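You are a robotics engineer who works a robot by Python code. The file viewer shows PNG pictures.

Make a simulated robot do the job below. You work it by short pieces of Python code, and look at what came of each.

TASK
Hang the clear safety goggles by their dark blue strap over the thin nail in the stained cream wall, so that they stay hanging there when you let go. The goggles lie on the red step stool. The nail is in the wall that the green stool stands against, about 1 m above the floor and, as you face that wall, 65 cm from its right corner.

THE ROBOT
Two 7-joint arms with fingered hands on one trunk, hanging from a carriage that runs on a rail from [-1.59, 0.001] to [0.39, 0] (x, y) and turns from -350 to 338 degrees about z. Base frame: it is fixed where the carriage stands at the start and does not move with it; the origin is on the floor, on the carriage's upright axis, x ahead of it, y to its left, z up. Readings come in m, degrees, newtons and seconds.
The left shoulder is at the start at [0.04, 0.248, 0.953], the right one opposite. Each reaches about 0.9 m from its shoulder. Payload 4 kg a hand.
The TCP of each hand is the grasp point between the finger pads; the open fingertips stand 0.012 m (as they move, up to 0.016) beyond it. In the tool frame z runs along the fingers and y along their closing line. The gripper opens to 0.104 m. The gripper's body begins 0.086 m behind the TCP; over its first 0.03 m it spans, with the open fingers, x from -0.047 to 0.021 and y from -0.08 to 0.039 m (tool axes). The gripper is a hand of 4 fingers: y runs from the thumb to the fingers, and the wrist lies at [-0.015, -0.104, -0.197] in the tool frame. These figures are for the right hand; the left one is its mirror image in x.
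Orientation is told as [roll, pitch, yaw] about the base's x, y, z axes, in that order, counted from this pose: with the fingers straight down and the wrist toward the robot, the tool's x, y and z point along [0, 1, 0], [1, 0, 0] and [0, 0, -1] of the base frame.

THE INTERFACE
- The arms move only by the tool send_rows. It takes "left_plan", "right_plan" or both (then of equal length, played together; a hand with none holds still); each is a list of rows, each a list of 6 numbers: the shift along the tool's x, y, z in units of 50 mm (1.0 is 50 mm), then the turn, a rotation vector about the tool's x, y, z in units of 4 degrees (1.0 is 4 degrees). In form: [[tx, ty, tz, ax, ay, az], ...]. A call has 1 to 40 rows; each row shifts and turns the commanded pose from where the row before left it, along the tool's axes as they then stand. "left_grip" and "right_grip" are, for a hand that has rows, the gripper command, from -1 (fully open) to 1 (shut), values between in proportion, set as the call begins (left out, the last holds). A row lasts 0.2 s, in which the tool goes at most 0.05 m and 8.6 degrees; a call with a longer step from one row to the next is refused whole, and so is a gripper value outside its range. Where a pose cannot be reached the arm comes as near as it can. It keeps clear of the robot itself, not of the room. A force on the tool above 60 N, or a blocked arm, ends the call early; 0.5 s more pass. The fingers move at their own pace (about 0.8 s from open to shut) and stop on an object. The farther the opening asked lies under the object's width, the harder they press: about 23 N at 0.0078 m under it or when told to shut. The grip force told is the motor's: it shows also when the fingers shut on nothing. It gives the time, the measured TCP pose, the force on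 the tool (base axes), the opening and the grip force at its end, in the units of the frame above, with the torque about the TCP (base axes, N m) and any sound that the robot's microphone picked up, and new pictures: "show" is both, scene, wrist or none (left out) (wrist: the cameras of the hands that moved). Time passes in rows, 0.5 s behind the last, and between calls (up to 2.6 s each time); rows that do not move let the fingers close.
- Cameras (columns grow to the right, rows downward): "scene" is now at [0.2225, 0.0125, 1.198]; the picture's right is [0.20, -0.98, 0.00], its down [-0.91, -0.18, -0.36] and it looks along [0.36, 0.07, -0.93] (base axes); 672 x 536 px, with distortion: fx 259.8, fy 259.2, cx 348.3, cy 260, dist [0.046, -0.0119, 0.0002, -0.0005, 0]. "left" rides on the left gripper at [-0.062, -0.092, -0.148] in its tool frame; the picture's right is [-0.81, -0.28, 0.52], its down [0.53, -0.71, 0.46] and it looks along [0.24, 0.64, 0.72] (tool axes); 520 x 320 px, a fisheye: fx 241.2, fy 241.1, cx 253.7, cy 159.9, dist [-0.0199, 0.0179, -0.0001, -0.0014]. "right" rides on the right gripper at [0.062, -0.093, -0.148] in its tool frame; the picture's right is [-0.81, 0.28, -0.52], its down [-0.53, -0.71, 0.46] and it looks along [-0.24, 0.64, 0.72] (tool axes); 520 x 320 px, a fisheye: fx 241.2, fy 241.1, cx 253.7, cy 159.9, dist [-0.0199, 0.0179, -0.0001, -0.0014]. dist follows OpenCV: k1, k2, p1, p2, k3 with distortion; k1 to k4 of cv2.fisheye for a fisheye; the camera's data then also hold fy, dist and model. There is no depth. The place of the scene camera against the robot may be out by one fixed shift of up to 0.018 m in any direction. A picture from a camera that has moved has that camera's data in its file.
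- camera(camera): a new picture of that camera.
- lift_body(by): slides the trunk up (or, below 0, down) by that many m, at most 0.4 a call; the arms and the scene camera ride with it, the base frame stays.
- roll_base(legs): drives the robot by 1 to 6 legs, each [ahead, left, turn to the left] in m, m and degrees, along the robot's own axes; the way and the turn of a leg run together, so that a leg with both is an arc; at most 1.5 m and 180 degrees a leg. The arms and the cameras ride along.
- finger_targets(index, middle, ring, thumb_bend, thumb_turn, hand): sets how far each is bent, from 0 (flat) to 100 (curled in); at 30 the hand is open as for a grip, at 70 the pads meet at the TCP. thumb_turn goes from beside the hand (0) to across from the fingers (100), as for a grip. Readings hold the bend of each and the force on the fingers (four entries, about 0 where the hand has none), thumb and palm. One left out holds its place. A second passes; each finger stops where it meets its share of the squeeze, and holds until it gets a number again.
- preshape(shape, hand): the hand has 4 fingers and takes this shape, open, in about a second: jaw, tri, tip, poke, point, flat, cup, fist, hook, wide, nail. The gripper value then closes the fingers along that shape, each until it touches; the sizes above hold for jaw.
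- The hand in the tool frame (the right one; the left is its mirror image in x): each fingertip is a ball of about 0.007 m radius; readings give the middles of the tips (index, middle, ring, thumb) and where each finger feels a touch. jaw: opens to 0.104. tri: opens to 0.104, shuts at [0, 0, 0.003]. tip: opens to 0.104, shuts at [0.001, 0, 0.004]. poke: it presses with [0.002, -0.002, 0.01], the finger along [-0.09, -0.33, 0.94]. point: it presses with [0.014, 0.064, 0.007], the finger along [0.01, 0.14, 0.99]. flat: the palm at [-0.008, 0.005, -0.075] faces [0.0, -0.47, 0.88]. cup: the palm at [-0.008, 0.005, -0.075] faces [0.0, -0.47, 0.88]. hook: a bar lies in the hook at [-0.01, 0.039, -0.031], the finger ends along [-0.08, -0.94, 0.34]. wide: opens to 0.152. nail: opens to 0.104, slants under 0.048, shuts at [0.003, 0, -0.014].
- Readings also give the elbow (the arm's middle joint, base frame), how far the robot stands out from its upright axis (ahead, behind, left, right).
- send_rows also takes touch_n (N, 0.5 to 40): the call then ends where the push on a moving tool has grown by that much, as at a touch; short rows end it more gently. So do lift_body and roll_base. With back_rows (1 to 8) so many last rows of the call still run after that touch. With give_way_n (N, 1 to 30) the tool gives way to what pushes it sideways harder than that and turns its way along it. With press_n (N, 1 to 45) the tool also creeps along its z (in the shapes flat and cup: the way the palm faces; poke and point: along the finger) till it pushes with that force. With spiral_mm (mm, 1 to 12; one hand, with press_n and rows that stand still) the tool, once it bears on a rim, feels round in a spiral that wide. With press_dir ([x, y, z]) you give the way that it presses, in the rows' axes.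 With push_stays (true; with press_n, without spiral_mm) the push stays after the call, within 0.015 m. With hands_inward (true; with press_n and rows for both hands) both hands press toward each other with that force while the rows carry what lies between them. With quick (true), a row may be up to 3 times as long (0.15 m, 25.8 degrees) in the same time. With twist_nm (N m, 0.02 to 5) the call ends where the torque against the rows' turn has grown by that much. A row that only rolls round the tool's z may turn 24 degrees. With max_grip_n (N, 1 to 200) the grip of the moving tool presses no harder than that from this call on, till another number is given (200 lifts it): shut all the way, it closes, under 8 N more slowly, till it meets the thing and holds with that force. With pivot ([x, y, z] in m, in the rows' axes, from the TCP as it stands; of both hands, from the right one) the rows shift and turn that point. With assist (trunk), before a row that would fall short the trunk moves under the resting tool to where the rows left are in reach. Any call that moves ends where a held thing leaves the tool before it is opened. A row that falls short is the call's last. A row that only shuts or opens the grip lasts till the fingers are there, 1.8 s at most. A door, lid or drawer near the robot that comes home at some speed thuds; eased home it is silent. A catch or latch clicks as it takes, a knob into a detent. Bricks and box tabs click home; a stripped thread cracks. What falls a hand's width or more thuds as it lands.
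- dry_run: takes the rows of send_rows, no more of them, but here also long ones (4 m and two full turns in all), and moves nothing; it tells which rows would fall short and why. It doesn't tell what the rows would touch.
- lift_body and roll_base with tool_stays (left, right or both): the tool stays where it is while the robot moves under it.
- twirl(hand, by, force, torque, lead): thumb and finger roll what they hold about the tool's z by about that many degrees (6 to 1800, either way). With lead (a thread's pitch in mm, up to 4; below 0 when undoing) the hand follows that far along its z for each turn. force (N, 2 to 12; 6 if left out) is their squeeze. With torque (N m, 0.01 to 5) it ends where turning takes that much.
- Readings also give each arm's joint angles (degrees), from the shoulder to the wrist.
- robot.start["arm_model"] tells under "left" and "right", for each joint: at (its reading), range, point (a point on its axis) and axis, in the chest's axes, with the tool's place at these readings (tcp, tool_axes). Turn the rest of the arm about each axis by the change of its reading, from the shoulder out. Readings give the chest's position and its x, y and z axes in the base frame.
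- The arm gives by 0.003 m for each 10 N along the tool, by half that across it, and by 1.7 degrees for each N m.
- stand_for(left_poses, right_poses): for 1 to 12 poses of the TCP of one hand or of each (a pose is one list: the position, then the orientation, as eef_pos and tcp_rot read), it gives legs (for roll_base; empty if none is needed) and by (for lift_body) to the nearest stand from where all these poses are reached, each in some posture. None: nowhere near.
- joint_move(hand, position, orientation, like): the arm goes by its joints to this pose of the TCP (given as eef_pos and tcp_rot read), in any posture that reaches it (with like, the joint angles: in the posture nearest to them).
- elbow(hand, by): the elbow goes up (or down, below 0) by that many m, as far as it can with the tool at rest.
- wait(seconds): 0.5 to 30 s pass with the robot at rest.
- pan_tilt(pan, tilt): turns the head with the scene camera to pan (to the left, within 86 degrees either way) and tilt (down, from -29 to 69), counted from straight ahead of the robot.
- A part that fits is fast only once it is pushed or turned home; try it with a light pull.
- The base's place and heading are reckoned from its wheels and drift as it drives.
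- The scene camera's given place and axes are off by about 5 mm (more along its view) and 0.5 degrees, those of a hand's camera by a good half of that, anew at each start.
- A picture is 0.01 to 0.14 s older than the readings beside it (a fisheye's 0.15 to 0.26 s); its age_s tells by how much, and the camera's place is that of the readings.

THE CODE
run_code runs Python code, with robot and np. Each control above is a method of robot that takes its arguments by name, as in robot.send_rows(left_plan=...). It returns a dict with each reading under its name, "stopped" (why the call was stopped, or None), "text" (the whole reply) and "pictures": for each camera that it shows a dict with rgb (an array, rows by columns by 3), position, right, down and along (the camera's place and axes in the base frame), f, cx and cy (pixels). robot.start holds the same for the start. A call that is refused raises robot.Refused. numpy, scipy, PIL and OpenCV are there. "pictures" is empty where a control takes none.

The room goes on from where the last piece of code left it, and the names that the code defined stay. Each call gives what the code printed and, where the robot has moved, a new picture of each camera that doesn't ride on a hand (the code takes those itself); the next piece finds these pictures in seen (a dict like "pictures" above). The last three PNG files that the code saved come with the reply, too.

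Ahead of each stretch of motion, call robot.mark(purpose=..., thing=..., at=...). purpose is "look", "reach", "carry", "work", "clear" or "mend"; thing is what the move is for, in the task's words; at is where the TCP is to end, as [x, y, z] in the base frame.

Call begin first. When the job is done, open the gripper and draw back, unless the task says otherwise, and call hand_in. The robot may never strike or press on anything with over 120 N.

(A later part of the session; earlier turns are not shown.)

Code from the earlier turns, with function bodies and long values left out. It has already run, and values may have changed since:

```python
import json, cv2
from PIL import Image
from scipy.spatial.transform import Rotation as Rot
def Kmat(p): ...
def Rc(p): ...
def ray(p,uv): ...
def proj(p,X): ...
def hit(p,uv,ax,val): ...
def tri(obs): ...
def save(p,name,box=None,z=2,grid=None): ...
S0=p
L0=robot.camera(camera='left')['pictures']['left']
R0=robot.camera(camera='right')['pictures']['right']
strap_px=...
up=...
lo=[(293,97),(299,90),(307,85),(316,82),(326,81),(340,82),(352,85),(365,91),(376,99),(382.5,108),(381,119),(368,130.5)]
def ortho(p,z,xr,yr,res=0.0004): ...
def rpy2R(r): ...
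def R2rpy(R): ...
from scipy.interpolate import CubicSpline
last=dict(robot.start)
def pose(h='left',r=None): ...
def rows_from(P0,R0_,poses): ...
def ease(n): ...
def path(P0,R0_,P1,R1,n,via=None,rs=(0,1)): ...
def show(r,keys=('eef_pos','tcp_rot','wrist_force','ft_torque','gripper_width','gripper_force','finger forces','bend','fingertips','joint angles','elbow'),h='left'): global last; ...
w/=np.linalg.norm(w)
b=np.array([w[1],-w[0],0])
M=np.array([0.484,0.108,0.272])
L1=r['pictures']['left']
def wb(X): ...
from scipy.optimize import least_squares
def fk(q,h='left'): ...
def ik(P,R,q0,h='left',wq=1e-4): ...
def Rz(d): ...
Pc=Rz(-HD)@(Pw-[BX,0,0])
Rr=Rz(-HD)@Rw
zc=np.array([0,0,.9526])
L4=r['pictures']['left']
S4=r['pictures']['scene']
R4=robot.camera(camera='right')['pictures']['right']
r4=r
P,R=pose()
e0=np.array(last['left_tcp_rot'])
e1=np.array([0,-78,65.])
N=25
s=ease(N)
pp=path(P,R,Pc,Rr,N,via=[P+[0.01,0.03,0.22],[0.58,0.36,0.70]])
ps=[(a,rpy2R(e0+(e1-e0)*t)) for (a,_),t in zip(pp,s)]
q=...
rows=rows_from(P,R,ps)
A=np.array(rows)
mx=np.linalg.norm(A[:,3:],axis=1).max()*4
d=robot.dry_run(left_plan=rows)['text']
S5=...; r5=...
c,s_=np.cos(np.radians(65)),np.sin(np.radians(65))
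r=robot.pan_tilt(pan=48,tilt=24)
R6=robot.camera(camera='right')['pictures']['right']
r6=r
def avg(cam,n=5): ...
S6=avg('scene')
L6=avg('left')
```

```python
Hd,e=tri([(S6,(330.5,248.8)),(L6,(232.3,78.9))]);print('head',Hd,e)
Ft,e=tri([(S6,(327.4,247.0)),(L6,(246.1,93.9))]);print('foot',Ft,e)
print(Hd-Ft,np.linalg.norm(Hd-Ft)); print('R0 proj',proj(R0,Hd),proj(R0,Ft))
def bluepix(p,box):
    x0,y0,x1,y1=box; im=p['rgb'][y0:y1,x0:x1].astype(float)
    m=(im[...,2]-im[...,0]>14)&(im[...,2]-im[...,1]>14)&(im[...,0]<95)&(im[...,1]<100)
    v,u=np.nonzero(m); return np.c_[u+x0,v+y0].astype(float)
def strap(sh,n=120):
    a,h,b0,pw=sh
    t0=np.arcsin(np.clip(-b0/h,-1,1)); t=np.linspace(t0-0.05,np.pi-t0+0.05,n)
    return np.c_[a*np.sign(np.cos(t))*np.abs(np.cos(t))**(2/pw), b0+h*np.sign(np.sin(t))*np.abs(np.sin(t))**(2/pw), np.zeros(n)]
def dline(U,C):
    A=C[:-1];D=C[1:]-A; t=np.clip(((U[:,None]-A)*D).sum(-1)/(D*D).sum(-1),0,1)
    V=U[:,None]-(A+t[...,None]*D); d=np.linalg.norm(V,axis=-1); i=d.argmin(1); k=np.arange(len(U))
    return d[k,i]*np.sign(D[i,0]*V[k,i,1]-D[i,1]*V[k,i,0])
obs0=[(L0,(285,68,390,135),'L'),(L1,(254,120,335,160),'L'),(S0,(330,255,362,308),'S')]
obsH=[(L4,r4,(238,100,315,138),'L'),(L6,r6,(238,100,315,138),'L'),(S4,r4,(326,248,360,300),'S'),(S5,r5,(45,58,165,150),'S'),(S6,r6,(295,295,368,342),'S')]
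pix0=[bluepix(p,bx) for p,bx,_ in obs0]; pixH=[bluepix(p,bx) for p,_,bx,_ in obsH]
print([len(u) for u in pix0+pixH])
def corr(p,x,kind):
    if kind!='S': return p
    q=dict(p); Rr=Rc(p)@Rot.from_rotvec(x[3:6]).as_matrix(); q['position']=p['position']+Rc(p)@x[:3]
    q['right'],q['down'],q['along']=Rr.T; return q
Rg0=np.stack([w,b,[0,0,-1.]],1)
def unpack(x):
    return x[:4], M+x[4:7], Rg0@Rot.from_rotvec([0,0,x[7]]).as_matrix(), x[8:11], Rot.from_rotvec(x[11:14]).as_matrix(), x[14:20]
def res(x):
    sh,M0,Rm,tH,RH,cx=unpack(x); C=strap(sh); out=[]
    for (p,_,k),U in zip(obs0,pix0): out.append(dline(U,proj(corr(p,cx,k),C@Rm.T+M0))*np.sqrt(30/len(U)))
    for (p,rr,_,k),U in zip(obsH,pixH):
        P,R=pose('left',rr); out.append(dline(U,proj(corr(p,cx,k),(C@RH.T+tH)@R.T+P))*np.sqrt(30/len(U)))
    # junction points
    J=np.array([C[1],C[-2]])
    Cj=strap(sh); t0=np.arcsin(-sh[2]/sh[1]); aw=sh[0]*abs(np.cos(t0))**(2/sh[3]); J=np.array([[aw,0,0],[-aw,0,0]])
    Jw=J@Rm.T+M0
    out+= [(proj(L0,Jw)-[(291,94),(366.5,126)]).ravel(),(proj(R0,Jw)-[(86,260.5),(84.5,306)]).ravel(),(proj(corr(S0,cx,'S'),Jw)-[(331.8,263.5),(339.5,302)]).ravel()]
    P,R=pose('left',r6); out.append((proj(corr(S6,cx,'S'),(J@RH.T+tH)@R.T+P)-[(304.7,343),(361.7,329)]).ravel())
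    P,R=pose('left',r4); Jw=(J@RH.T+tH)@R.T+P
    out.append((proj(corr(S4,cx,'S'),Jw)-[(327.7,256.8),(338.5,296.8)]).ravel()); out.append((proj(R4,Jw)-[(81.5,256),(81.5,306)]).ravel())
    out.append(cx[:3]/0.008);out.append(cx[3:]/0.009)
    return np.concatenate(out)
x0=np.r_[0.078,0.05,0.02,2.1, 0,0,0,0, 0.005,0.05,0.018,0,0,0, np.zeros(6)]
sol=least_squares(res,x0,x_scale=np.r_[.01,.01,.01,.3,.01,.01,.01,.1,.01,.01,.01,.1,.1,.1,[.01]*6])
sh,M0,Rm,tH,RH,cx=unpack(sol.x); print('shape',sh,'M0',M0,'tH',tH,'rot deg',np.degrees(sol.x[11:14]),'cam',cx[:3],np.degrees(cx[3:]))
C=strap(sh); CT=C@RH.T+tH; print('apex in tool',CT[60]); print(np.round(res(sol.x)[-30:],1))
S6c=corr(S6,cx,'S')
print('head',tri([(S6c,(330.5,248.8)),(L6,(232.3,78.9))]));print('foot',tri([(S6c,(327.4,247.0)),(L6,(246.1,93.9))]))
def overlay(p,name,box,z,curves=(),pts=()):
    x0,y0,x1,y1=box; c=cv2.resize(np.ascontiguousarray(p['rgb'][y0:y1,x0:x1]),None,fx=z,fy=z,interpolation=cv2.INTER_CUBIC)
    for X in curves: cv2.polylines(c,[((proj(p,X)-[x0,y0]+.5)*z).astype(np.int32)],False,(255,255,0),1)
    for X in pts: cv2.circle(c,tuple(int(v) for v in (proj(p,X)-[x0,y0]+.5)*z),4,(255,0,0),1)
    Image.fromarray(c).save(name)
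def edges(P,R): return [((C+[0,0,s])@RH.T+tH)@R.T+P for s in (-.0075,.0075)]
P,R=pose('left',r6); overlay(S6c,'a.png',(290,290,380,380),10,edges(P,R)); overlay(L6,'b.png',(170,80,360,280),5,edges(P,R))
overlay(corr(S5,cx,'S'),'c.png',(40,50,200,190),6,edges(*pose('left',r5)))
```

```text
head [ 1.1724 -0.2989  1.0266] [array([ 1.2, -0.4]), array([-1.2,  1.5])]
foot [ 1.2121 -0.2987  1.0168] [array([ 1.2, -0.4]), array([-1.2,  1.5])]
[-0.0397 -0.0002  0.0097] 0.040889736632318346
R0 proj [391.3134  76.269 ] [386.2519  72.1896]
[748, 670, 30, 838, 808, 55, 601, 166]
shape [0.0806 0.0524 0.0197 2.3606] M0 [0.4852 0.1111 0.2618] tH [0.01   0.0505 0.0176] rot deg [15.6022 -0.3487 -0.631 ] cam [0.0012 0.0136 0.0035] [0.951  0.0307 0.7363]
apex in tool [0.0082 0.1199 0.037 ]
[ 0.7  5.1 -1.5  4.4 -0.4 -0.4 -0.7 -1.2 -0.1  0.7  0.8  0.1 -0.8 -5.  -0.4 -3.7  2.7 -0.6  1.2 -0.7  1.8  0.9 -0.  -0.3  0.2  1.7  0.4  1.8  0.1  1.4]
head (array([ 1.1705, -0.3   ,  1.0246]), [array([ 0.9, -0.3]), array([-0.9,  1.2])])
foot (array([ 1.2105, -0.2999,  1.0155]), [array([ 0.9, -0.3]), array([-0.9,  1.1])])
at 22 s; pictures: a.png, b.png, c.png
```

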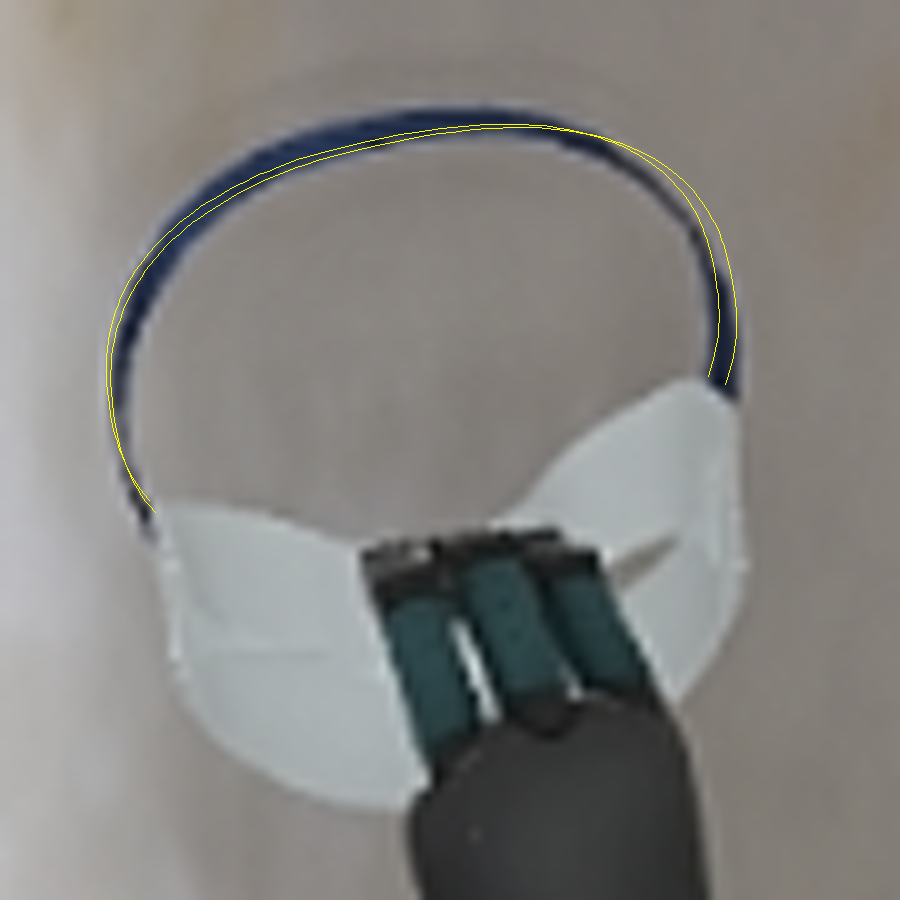

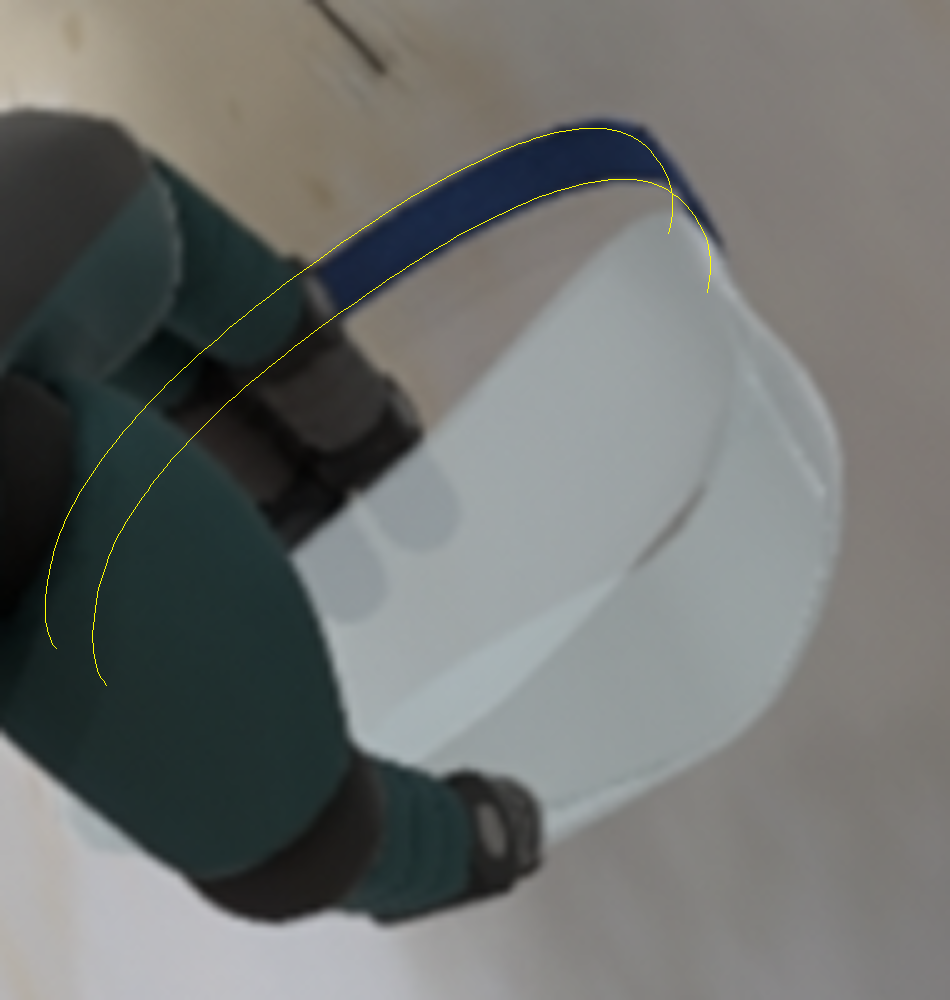

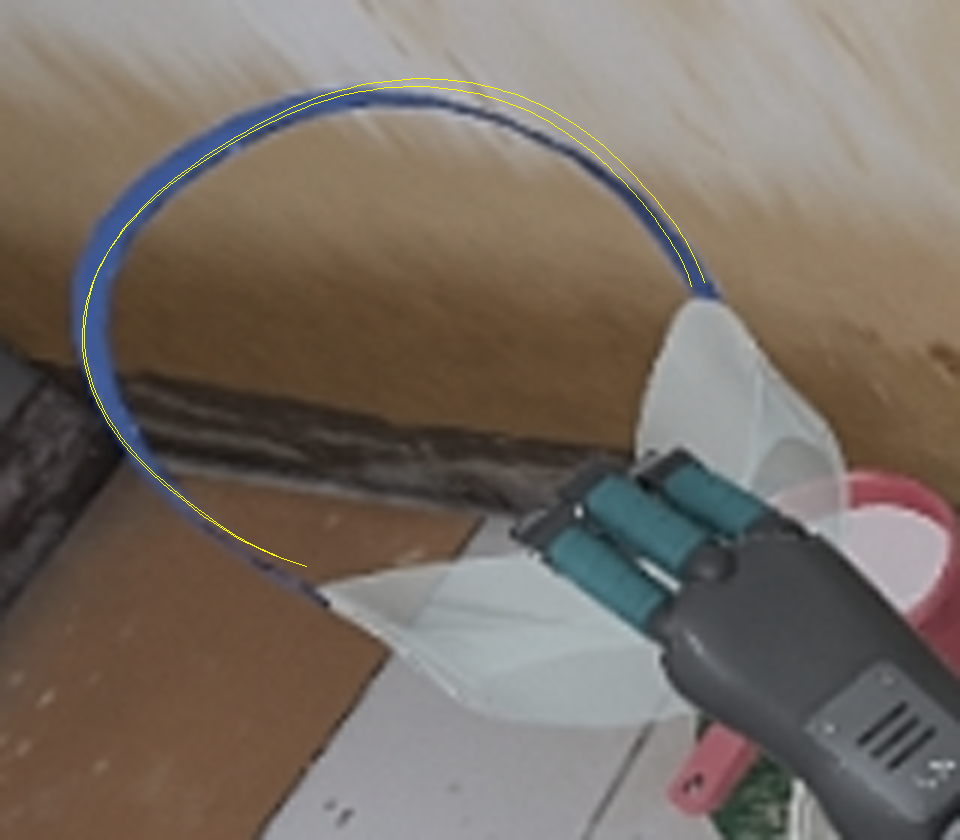

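```python
from scipy.ndimage import map_coordinates
def strap2(sh,n=81):
    # symmetric loop: polar radii about (0,0.015), from junction to apex
    aw=sh[0]; c0=0.015; th0=np.arctan2(-c0,aw); r0=np.hypot(aw,c0)
    kn=np.linspace(th0,np.pi/2,5); rr=np.r_[r0,sh[1:5]]
    cs=CubicSpline(np.r_[kn,np.pi-kn[-2::-1]],np.r_[rr,rr[-2::-1]])
    t=np.linspace(th0,np.pi-th0,n); r_=cs(t)
    return np.c_[r_*np.cos(t),c0+r_*np.sin(t),np.zeros(n)]
def camc(p,x,kind,hd):
    q=dict(p)
    if kind=='S': d=Rc(p)@x[0:3]+Rz(hd)@x[6:9]; rv=x[3:6]
    elif kind=='L': d=Rc(p)@x[9:12]; rv=x[12:15]
    else: d=Rc(p)@x[15:18]; rv=x[18:21]
    q['position']=p['position']+d; q['right'],q['down'],q['along']=(Rc(p)@Rot.from_rotvec(rv).as_matrix()).T; return q
sig=np.r_[.004,.004,.007,[.007]*3,[.008]*3,.002,.002,.004,[.004]*3,.002,.002,.004,[.004]*3]
H6=-63.6
# hand-picked centre-line / edge points
def px(x0,y0,z,l): return np.array([(x0+u/z-.5,y0+v/z-.5) for u,v in l])
cS0=np.array(strap_px,float)
cS6=px(290,290,11,[(160,575),(137,500),(130,420),(142,350),(175,285),(230,218),(300,174),(400,146),(500,133),(580,136),(660,165),(720,208),(768,265),(792,330),(797,390)])
cS5=px(40,50,6,[(300,590),(230,545),(160,478),(112,400),(92,320),(97,250),(135,195),(200,143),(290,108),(380,97),(470,109),(560,148),(630,195),(685,258)])
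cS4=px(270,220,8,[(480,292),(520,280),(560,281),(610,303),(650,345),(680,400),(693,460),(692,530),(672,580),(635,608),(590,619)])
cR4=px(10,220,8,[(620,297),(680,318),(735,355),(770,410),(780,480),(768,560),(745,640),(705,692),(650,710),(600,703)])
upL0=np.array(up[1:9],float); loL0=np.array(lo[1:9],float)
upL1=px(215,115,6,[(215,205),(300,155),(400,103),(480,74),(545,64)]); loL1=px(215,115,6,[(250,245),(330,195),(420,148),(500,122),(560,117)])
upL6=px(170,80,5,[(330,258),(400,210),(480,163),(550,130),(600,120)]); loL6=px(170,80,5,[(360,305),(430,257),(500,217),(570,189),(625,181)])
def unp(x):
    return dict(sh=x[:5],hw=x[5],M0=M+x[6:9],Rm=Rg0@Rot.from_rotvec(x[9:12]).as_matrix(),tH=x[12:15],RH=Rot.from_rotvec(x[15:18]).as_matrix(),cx=x[18:39],Hd=x[39:42],Ft=x[42:45])
extra=[]
def res(x,verbose=False):
    m=unp(x); C=strap2(m['sh']); cx=m['cx']; o={}
    E=lambda s:C+[0,0,s*m['hw']]
    W0=lambda X:X@m['Rm'].T+m['M0']
    def WH(X,rr): P,R=pose('left',rr); return (X@m['RH'].T+m['tH'])@R.T+P
    s0,s4,s5=[camc(p,cx,'S',0) for p in (S0,S4,S5)]; s6=camc(S6,cx,'S',H6)
    l0,l1,l6=[camc(p,cx,'L',0) for p in (L0,L1,L6)]; r0,r4_=[camc(p,cx,'R',0) for p in (R0,R4)]
    o['S0']=dline(cS0,proj(s0,W0(C)));o['S4']=dline(cS4,proj(s4,WH(C,r4)));o['S5']=dline(cS5,proj(s5,WH(C,r5)));o['S6']=dline(cS6,proj(s6,WH(C,r6)));o['R4']=dline(cR4,proj(r4_,WH(C,r4)))
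    o['L0']=np.r_[dline(upL0,proj(l0,W0(E(-1)))),dline(loL0,proj(l0,W0(E(1))))]
    o['L1']=np.r_[dline(upL1,proj(l1,W0(E(-1)))),dline(loL1,proj(l1,W0(E(1))))]
    o['L6']=np.r_[dline(upL6,proj(l6,WH(E(-1),r6))),dline(loL6,proj(l6,WH(E(1),r6)))]
    J=C[[0,-1]]
    o['J0']=0.7*np.r_[(proj(l0,W0(J))-[(291,94),(366.5,126)]).ravel(),(proj(r0,W0(J))-[(86,260.5),(84.5,306)]).ravel(),(proj(s0,W0(J))-[(331.8,263.5),(339.5,302)]).ravel()]
    o['JH']=0.7*np.r_[(proj(s6,WH(J,r6))-[(304.7,343),(361.7,329)]).ravel(),(proj(s4,WH(J,r4))-[(327.7,256.8),(338.5,296.8)]).ravel(),(proj(r4_,WH(J,r4))-[(81.5,256),(81.5,306)]).ravel(),(proj(s5,WH(J,r5))-px(40,50,6,[(328,602),(706,296)])).ravel()]
    N=np.array([m['Hd'],m['Ft']])
    o['nail']=2*np.r_[(proj(s6,N)-[(330.5,248.8),(327.4,247.0)]).ravel(),(proj(l6,N)-[(232.3,78.9),(246.1,93.9)]).ravel()]
    for k,fn in enumerate(extra): o['x%d'%k]=fn(m,C,WH)
    o['prior']=0.5*cx/sig
    if verbose:
        for k,v in o.items(): print(k,np.round(v,1))
    return np.concatenate(list(o.values()))
x0=np.r_[0.076,0.078,0.07,0.062,0.058,0.0075, np.zeros(6), 0.005,0.05,0.018,0,0,0, np.zeros(21),Hd,Ft]
def fit(x0):
    sol=least_squares(res,x0,x_scale=0.01); m=unp(sol.x); res(sol.x,True)
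    C=strap2(m['sh']); CT=C@m['RH'].T+m['tH']
    print('shape',m['sh'],m['hw'],'M0',m['M0'],'tilt0',np.degrees(sol.x[9:12]),'\ntH',m['tH'],'rotH',np.degrees(sol.x[15:18]),'apex tool',CT[40],'\nhead',m['Hd'],'foot',m['Ft'])
    cov=np.linalg.inv(sol.jac.T@sol.jac)*0.25; sd=np.sqrt(np.diag(cov)); print('sd tH',sd[12:15],np.degrees(sd[15:18]),'sd nail',sd[39:45])
    return sol.x,m,C,CT
xs,m,C,CT=fit(x0)
def edges(P,R): return [((C+[0,0,s*m['hw']])@m['RH'].T+m['tH'])@R.T+P for s in (-1,1)]
P,R=pose('left',r6); overlay(camc(S6,m['cx'],'S',H6),'a.png',(290,290,380,380),10,edges(P,R)); overlay(camc(L6,m['cx'],'L',0),'b.png',(170,80,360,280),5,edges(P,R))
overlay(camc(S5,m['cx'],'S',0),'c.png',(40,50,200,190),6,edges(*pose('left',r5)))
```

```text
S0 [-0.1 -0.2 -0.3 -0.2  0.2  0.4  0.3  0.2  0.1 -0.3 -0.6 -0.1  0.6  0.2]
S4 [ 0.4  0.1 -0.4 -0.5 -0.3 -0.4  0.   0.2 -0.2 -0.1 -0.1]
S5 [-0.5  0.1  0.5  0.8  0.5 -1.  -0.7 -0.4  0.7  0.7  0.2  0.1 -0.4  0.1]
S6 [-0.1  0.3  0.1 -0.2 -0.1 -0.5 -0.4  0.2  0.4  0.3  0.4  0.2 -0.3 -0.3 -0. ]
R4 [ 0.3  0.6 -0.5 -1.  -0.5  1.   0.7 -0.3 -0.3 -0.1]
L0 [-0.1 -0.8 -0.6 -0.3  0.   0.2  0.5  0.6  0.9  0.1 -0.3 -0.1 -0.2 -0.3  0.2 -0. ]
L1 [ 0.3  0.8  0.6  0.  -0.4 -0.1 -0.1 -0.4 -0.5 -0.1]
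L6 [ 0.2  0.2  0.  -0.7 -0.6  0.1 -0.  -0.1  0.1  0.8]
J0 [-0.5 -0.6 -0.2  0.1 -0.2  0.2 -0.1 -0.1 -0.2  0.1  0.3  0.2]
JH [ 0.2  0.1 -0.  -0.   0.8 -0.6  0.  -0.4  0.4  0.5 -0.2 -0.  -0.1 -0.4  0.5  0.1]
nail [-0.2  0.1 -0.1  0.   0.1 -0.1  0.  -0. ]
prior [ 0.2 -0.2  0.1 -0.1 -0.2  0.5  0.1 -0.3  0.3 -0.4  0.6 -0.4 -0.2 -0.1  0.6 -0.1  0.  -0.1 -0.1 -0.2  0.1]
shape [0.0753 0.0811 0.0802 0.0753 0.0721] 0.0074153666764152915 M0 [0.4819 0.1097 0.2725] tilt0 [18.0322  2.8201 -0.4667] 
tH [0.0084 0.047  0.0086] rotH [24.5881  0.807  -1.7735] apex tool [0.0113 0.1262 0.0448] 
head [ 1.1745 -0.2993  1.0301] foot [ 1.2149 -0.299   1.02  ]
sd tH [0.001  0.0015 0.0033] [1.2351 0.6564 0.3891] sd nail [0.0037 0.0013 0.0021 0.0041 0.0013 0.0021]
at 22 s; pictures: a.png, b.png, c.png
```

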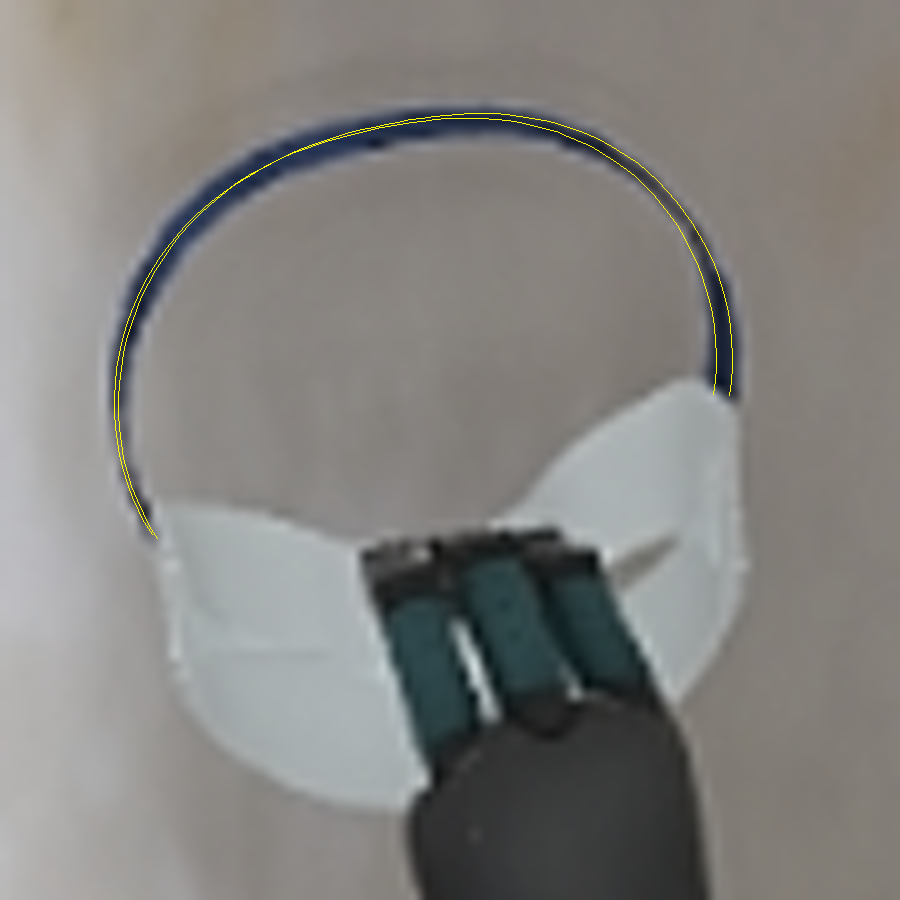

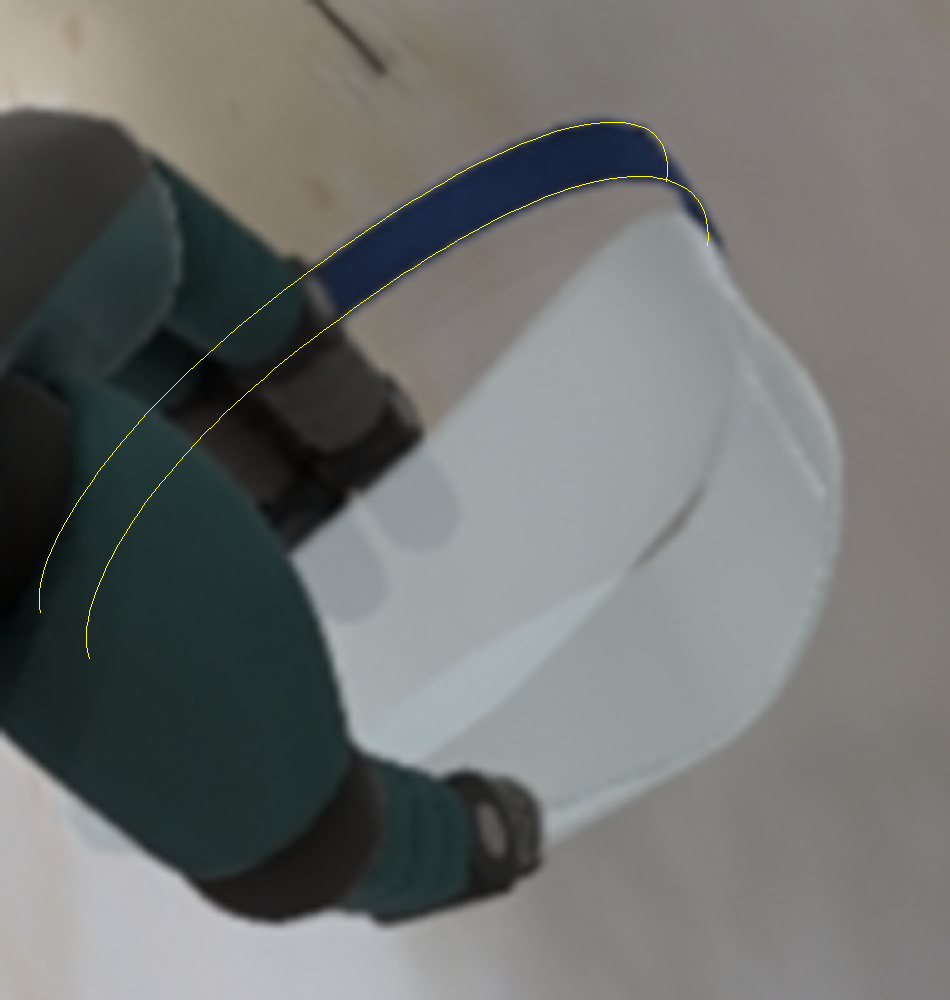

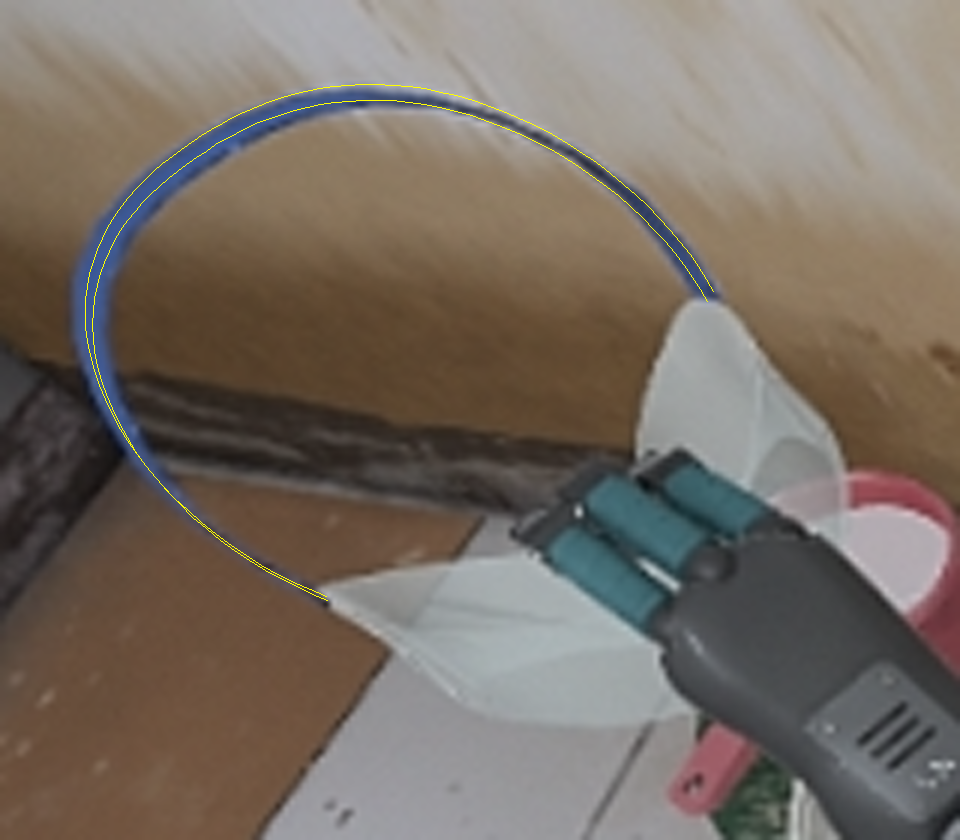

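```python
Hd,Ft=m['Hd'].copy(),m['Ft'].copy(); apex=CT[40].copy()
Rh=rpy2R([0,-88,0])
Ns=Ft+0.42*(Hd-Ft)
Pfin=Ns+[0,0,0.003]-Rh@apex
Ppre=Pfin+[-0.06,0.024,0.024]; Pin=Pfin+[0,0.024,0.018]
print(Pfin,Ppre,Pin)
def camat(P,R):
    P6,R6_=pose('left',r6); q=dict(camc(L6,m['cx'],'L',0)); T=R@R6_.T
    q['position']=P+T@(q['position']-P6); q['right'],q['down'],q['along']=(T@Rc(q)).T; return q
for n,Pq in (('pre',Ppre),('in',Pin),('fin',Pfin)): print(n,proj(camat(Pq,Rh),[Hd,Ft,Pq+Rh@apex]).round(0).tolist())
P,R=pose()
ps=path(P,R,Ppre,Rh,9,via=[[1.068,-0.288,0.90]])
rows=rows_from(P,R,ps)
d=robot.dry_run(left_plan=rows+rows_from(Ppre,Rh,[(Pin,Rh),(Pfin,Rh)]))['text'];print(d)
if d.startswith('every row'):
    robot.mark(purpose='carry',thing='clear safety goggles to the thin nail',at=Pfin.tolist())
    r=robot.send_rows(left_plan=rows); show(r,('eef_pos','tcp_rot','wrist_force','gripper_force','finger forces','touch','joint angles','elbow')); r7=r
    S7=avg('scene');L7=avg('left')
    P,R=pose()
    overlay(camc(S7,m['cx'],'S',H6),'a.png',(280,215,390,325),9,[],[Hd,Ft]); save(L7,'b.png',(200,85,345,230),7,10)
    print(proj(camc(L7,m['cx'],'L',0),[Hd,Ft]))
```

```text
[ 1.1488 -0.3104  0.9027] [ 1.0888 -0.2864  0.9267] [ 1.1488 -0.2864  0.9207]
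pre [[273.0, 150.0], [289.0, 168.0], [239.0, 136.0]]
in [[247.0, 122.0], [267.0, 145.0], [239.0, 136.0]]
fin [[227.0, 124.0], [247.0, 146.0], [239.0, 136.0]]
every row is in reach
left fingertips at the last pose, as now bent (base frame): [[1.153, -0.317, 0.925], [1.153, -0.3, 0.92], [1.149, -0.283, 0.928], [1.15, -0.311, 0.87]]
stopped None t 24.2
  eef_pos [1.0889, -0.2874, 0.9262]
  tcp_rot [-5.1, -88.0, 5.0]
  wrist_force [0.4, -0.9, -0.9]
  gripper_force 10.5
  finger forces [5.9, 3.5, 1.5, 0.0, 10.3, 0.0]
  touch [[-0.0088, 0.0183, 0.0035], [0.0126, 0.0141, 0.004], [0.0282, 0.0208, 0.001], [0.0016, -0.0276, 0.0037]]
  joint angles [16.3, 18.9, -0.1, 106.9, -92.2, -57.4, 71.4]
  elbow [0.7737, 0.0175, 0.6672]
  left joints allow a turn about the tool's z of [180.0, -140.0]
  trunk travel left (down, up) [-0.074, 0.689]
  robot x, y, heading [0.3869, -0.0011, -63.3]
  stands out [0.72, 0.094, 0.528, 0.394]
  chest position [0.3853, -0.0001, 0.9518]
  chest axes [[0.4448, -0.8956, -0.0001], [0.8956, 0.4448, 0.0], [0.0, -0.0001, 1.0]]
  head pan, tilt [48.1, 24.0]
[[272.     150.3847]
 [287.3972 168.825 ]]
at 24 s; pictures: scene, a.png, b.png
```

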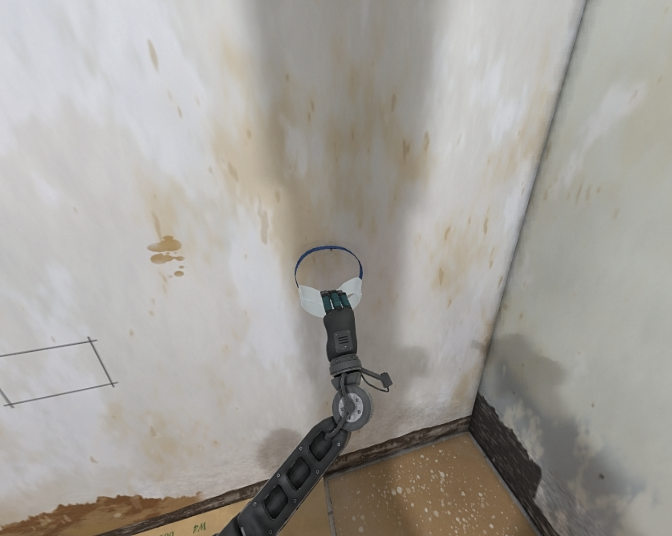

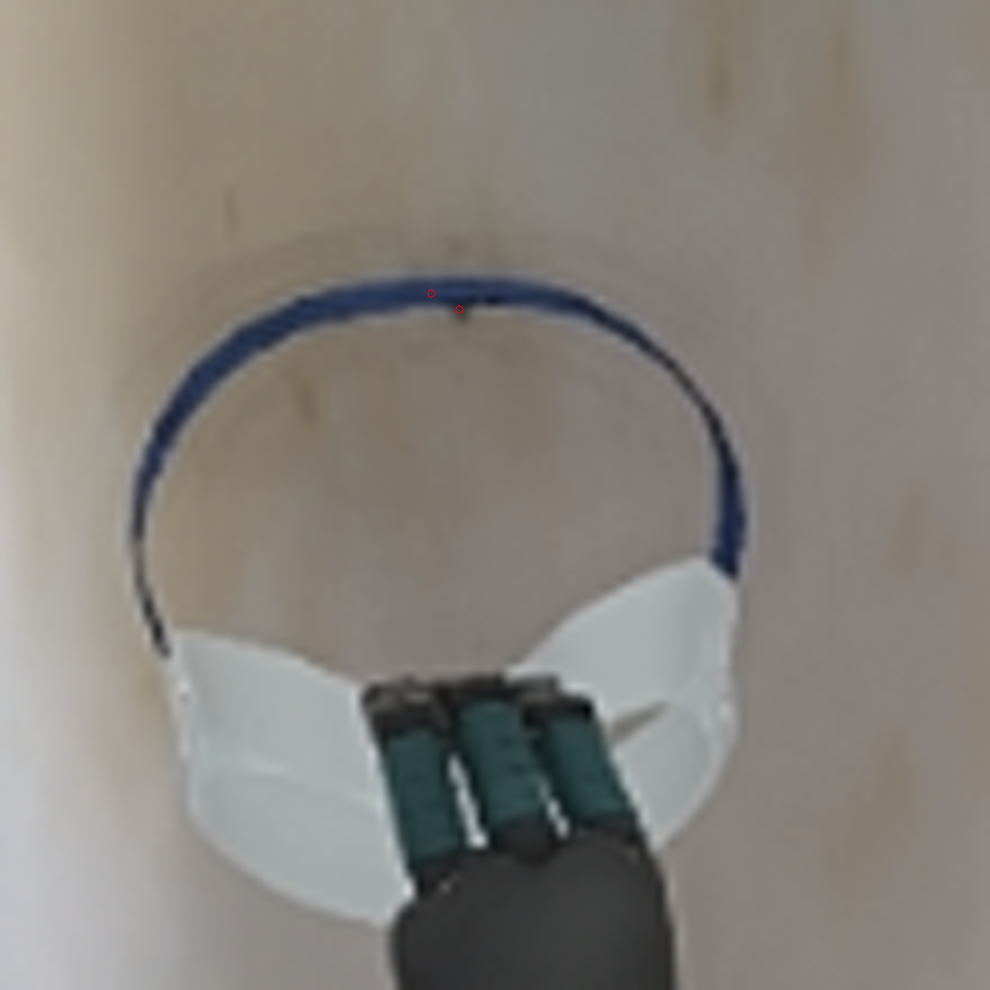

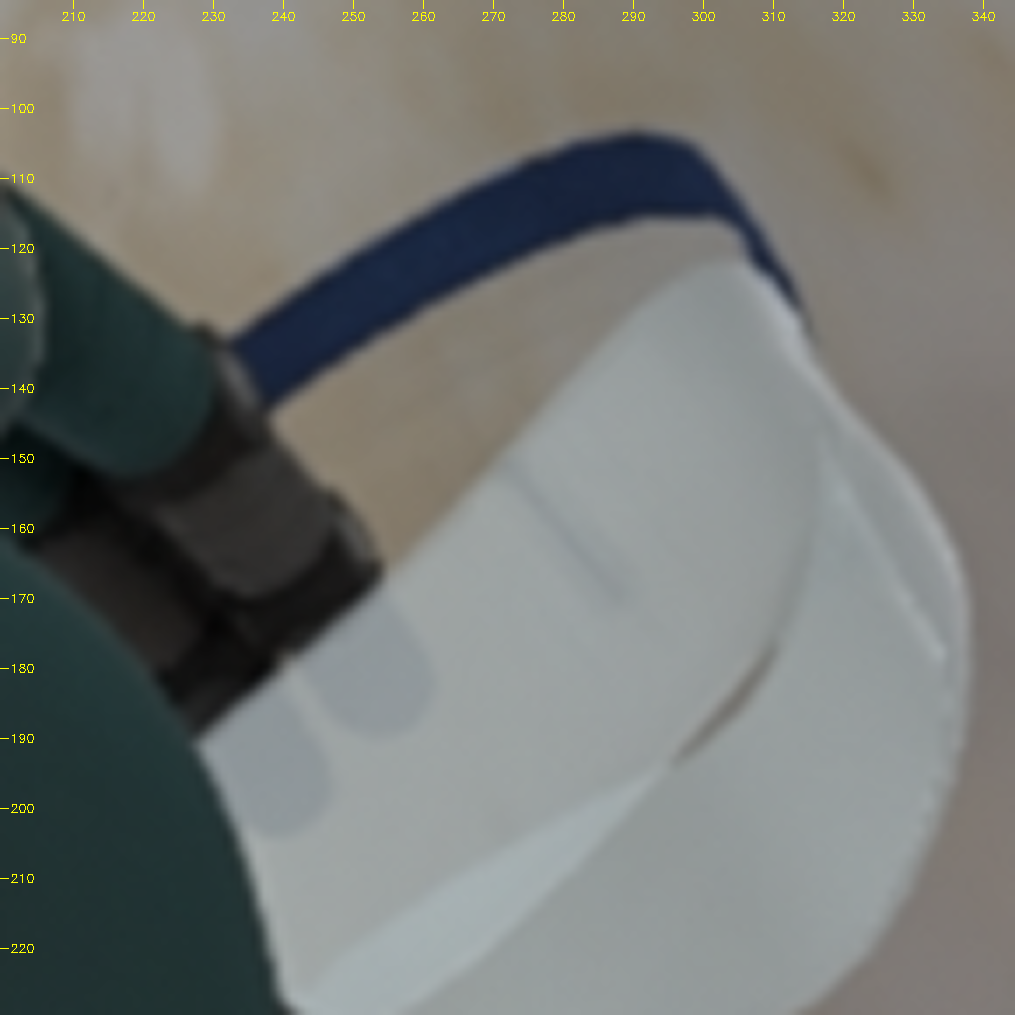

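```python
cS7=px(280,215,9,[(158,635),(141,570),(140,510),(160,445),(205,378),(270,327),(340,301),(420,291),(520,292),(590,313),(655,355),(703,410),(728,470),(733,530)])
upL7=px(200,85,7,[(245,330),(330,270),(430,208),(540,155),(630,131)]); loL7=px(200,85,7,[(290,398),(380,338),(470,286),(560,240),(650,215)])
def ex7(m,C,WH):
    cx=m['cx']; s7=camc(S7,cx,'S',H6); l7=camc(L7,cx,'L',0); E=lambda s:C+[0,0,s*m['hw']]
    return np.r_[dline(cS7,proj(s7,WH(C,r7))),dline(upL7,proj(l7,WH(E(-1),r7))),dline(loL7,proj(l7,WH(E(1),r7))),1.5*(proj(l7,[m['Hd'],m['Ft']])-[(272.6,151),(288.2,170)]).ravel(),0.7*(proj(s7,WH(C[[0,-1]],r7))-px(280,215,9,[(166,655),(727,572)])).ravel()]
extra[:]=[ex7]
xs,m,C,CT=fit(xs)
g=L7['rgb'][140:180,262:300].astype(float).mean(-1); g=np.clip((g-130)*6,0,255).astype(np.uint8)
full=np.zeros_like(L7['rgb']);full[140:180,262:300]=g[...,None]; save(full,'a.png',(262,140,300,180),20,5)
P,R=pose(); print('apex world',P+R@CT[40]); print('strap max x',max(e[:,0].max() for e in edges(P,R)))
```

```text
S0 [-0.1 -0.3 -0.4 -0.2  0.2  0.4  0.4  0.2  0.1 -0.3 -0.6 -0.1  0.5  0.3]
S4 [ 0.3  0.  -0.4 -0.6 -0.3 -0.4 -0.   0.1 -0.2 -0.1 -0.1]
S5 [-0.5  0.1  0.4  0.7  0.5 -0.9 -0.6 -0.4  0.7  0.7  0.2  0.2 -0.2  0.3]
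S6 [-0.6 -0.2 -0.3 -0.5 -0.3 -0.5 -0.3  0.3  0.6  0.5  0.6  0.4 -0.   0.   0.3]
R4 [ 0.2  0.5 -0.5 -1.1 -0.5  0.9  0.7 -0.4 -0.4 -0.1]
L0 [-0.1 -0.8 -0.6 -0.2  0.1  0.4  0.7  0.6  0.9  0.1 -0.3 -0.1 -0.1 -0.2  0.3 -0. ]
L1 [ 0.2  0.8  0.6  0.1 -0.4 -0.3 -0.3 -0.5 -0.6 -0.1]
L6 [-0.  -0.1 -0.1 -0.7 -0.3 -0.3 -0.5 -0.5 -0.2  0.8]
J0 [-0.7 -0.5 -0.3  0.2 -0.1  0.2 -0.  -0.2 -0.2  0.1  0.3  0.2]
JH [ 0.4 -0.2  0.2 -0.1  0.9 -0.6  0.  -0.4  0.6  0.6 -0.2 -0.  -0.4 -0.5  0.7  0.1]
nail [ 0.  -0.   0.1  0.1  0.2 -0.2  0.3  0.3]
x0 [ 0.8  0.8  0.5  0.4  0.1 -0.4 -0.4  0.   0.   0.1  0.  -0.5 -0.7 -0.6  0.3  0.2  0.  -0.1 -0.3  0.4  0.5  0.7  0.1  0.2 -0.2  0.2 -0.3 -0.3 -0.   0.8 -0.4
 -0.2]
prior [-0.  -0.4  0.1 -0.3 -0.2  0.5  0.2 -0.2  0.2 -0.6  0.7 -0.1 -0.3  0.3  0.5 -0.3  0.1 -0.1 -0.1 -0.4  0.2]
shape [0.0752 0.0808 0.0798 0.075  0.0718] 0.007466513924528311 M0 [0.4815 0.1109 0.2717] tilt0 [17.6269  2.5015 -0.4223] 
tH [0.0083 0.0461 0.0082] rotH [25.351   0.6449 -1.4288] apex tool [0.0106 0.1245 0.0454] 
head [ 1.1749 -0.299   1.0279] foot [ 1.2153 -0.2987  1.0176]
sd tH [0.0009 0.0012 0.0029] [1.0791 0.5362 0.3503] sd nail [0.003  0.001  0.0012 0.0032 0.0009 0.0012]
apex world [ 1.1386 -0.2765  1.049 ]
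strap max x 1.1452848547129502
at 24 s; pictures: a.png
```

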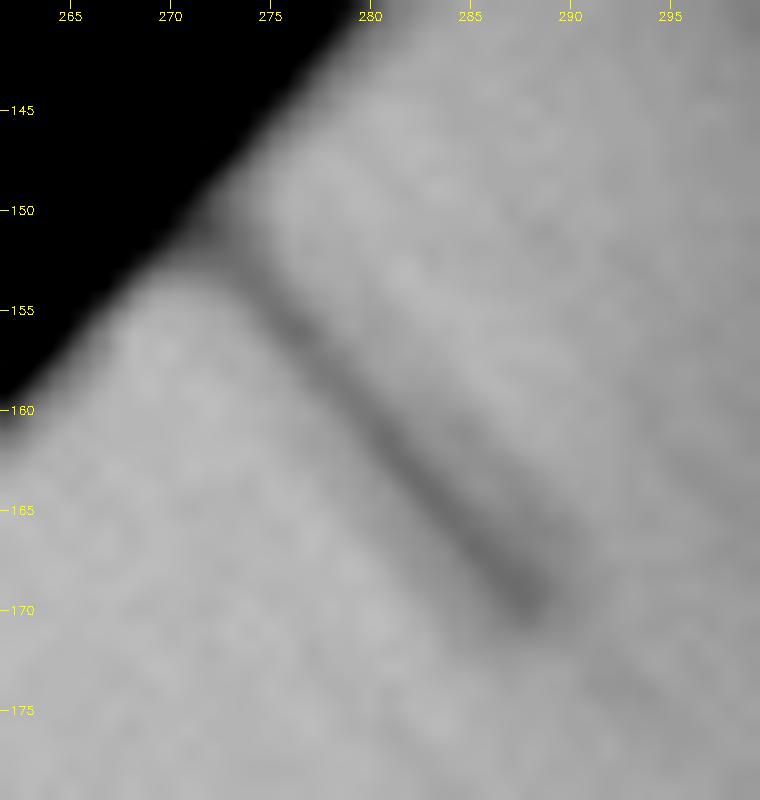

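```python
Hd,Ft=m['Hd'].copy(),m['Ft'].copy(); apex=CT[40].copy()
P,R=pose()
Pin=P+[0.0595,-0.003,-0.003]
robot.mark(purpose='carry',thing='strap over the thin nail',at=[float(Pin[0]),-0.3095,0.901])
ps=[(P+(Pin-P)*np.array([t,t,t**3]),Rh) for t in np.arange(1,13)/12]
r=robot.send_rows(left_plan=rows_from(P,R,ps),touch_n=2.5); show(r,('eef_pos','tcp_rot','wrist_force','ft_torque','gripper_force','finger forces')); r8=r
S8=avg('scene');L8=avg('left')
P,R=pose(); print('apex',P+R@apex)
overlay(camc(S8,m['cx'],'S',H6),'a.png',(280,205,390,315),9,[],[]); save(L8,'b.png',(215,90,325,190),9,10)
print(proj(camc(L8,m['cx'],'L',0),[Hd,Ft]),proj(camc(S8,m['cx'],'S',H6),P+R@apex))
```

```text
stopped None t 27.1
  eef_pos [1.1486, -0.2902, 0.9236]
  tcp_rot [8.3, -88.1, -8.3]
  wrist_force [0.5, -0.1, -0.1]
  ft_torque [-0.02, 0.04, -0.01]
  gripper_force 10.2
  finger forces [6.0, 3.3, 1.4, 0.0, 9.9, 0.0]
  left joints allow a turn about the tool's z of [200.0, -130.0]
  trunk travel left (down, up) [-0.074, 0.689]
  robot x, y, heading [0.3869, -0.0011, -63.3]
  stands out [0.72, 0.094, 0.579, 0.394]
  chest position [0.3854, -0.0002, 0.9518]
  chest axes [[0.4448, -0.8957, 0.0], [0.8957, 0.4448, 0.0], [0.0, 0.0, 1.0]]
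  head pan, tilt [48.1, 24.0]
apex [ 1.198  -0.2802  1.0466]
[[246.9997 126.2799]
 [267.0205 149.5638]] [321.3286 239.7757]
at 27 s; pictures: scene, a.png, b.png
```

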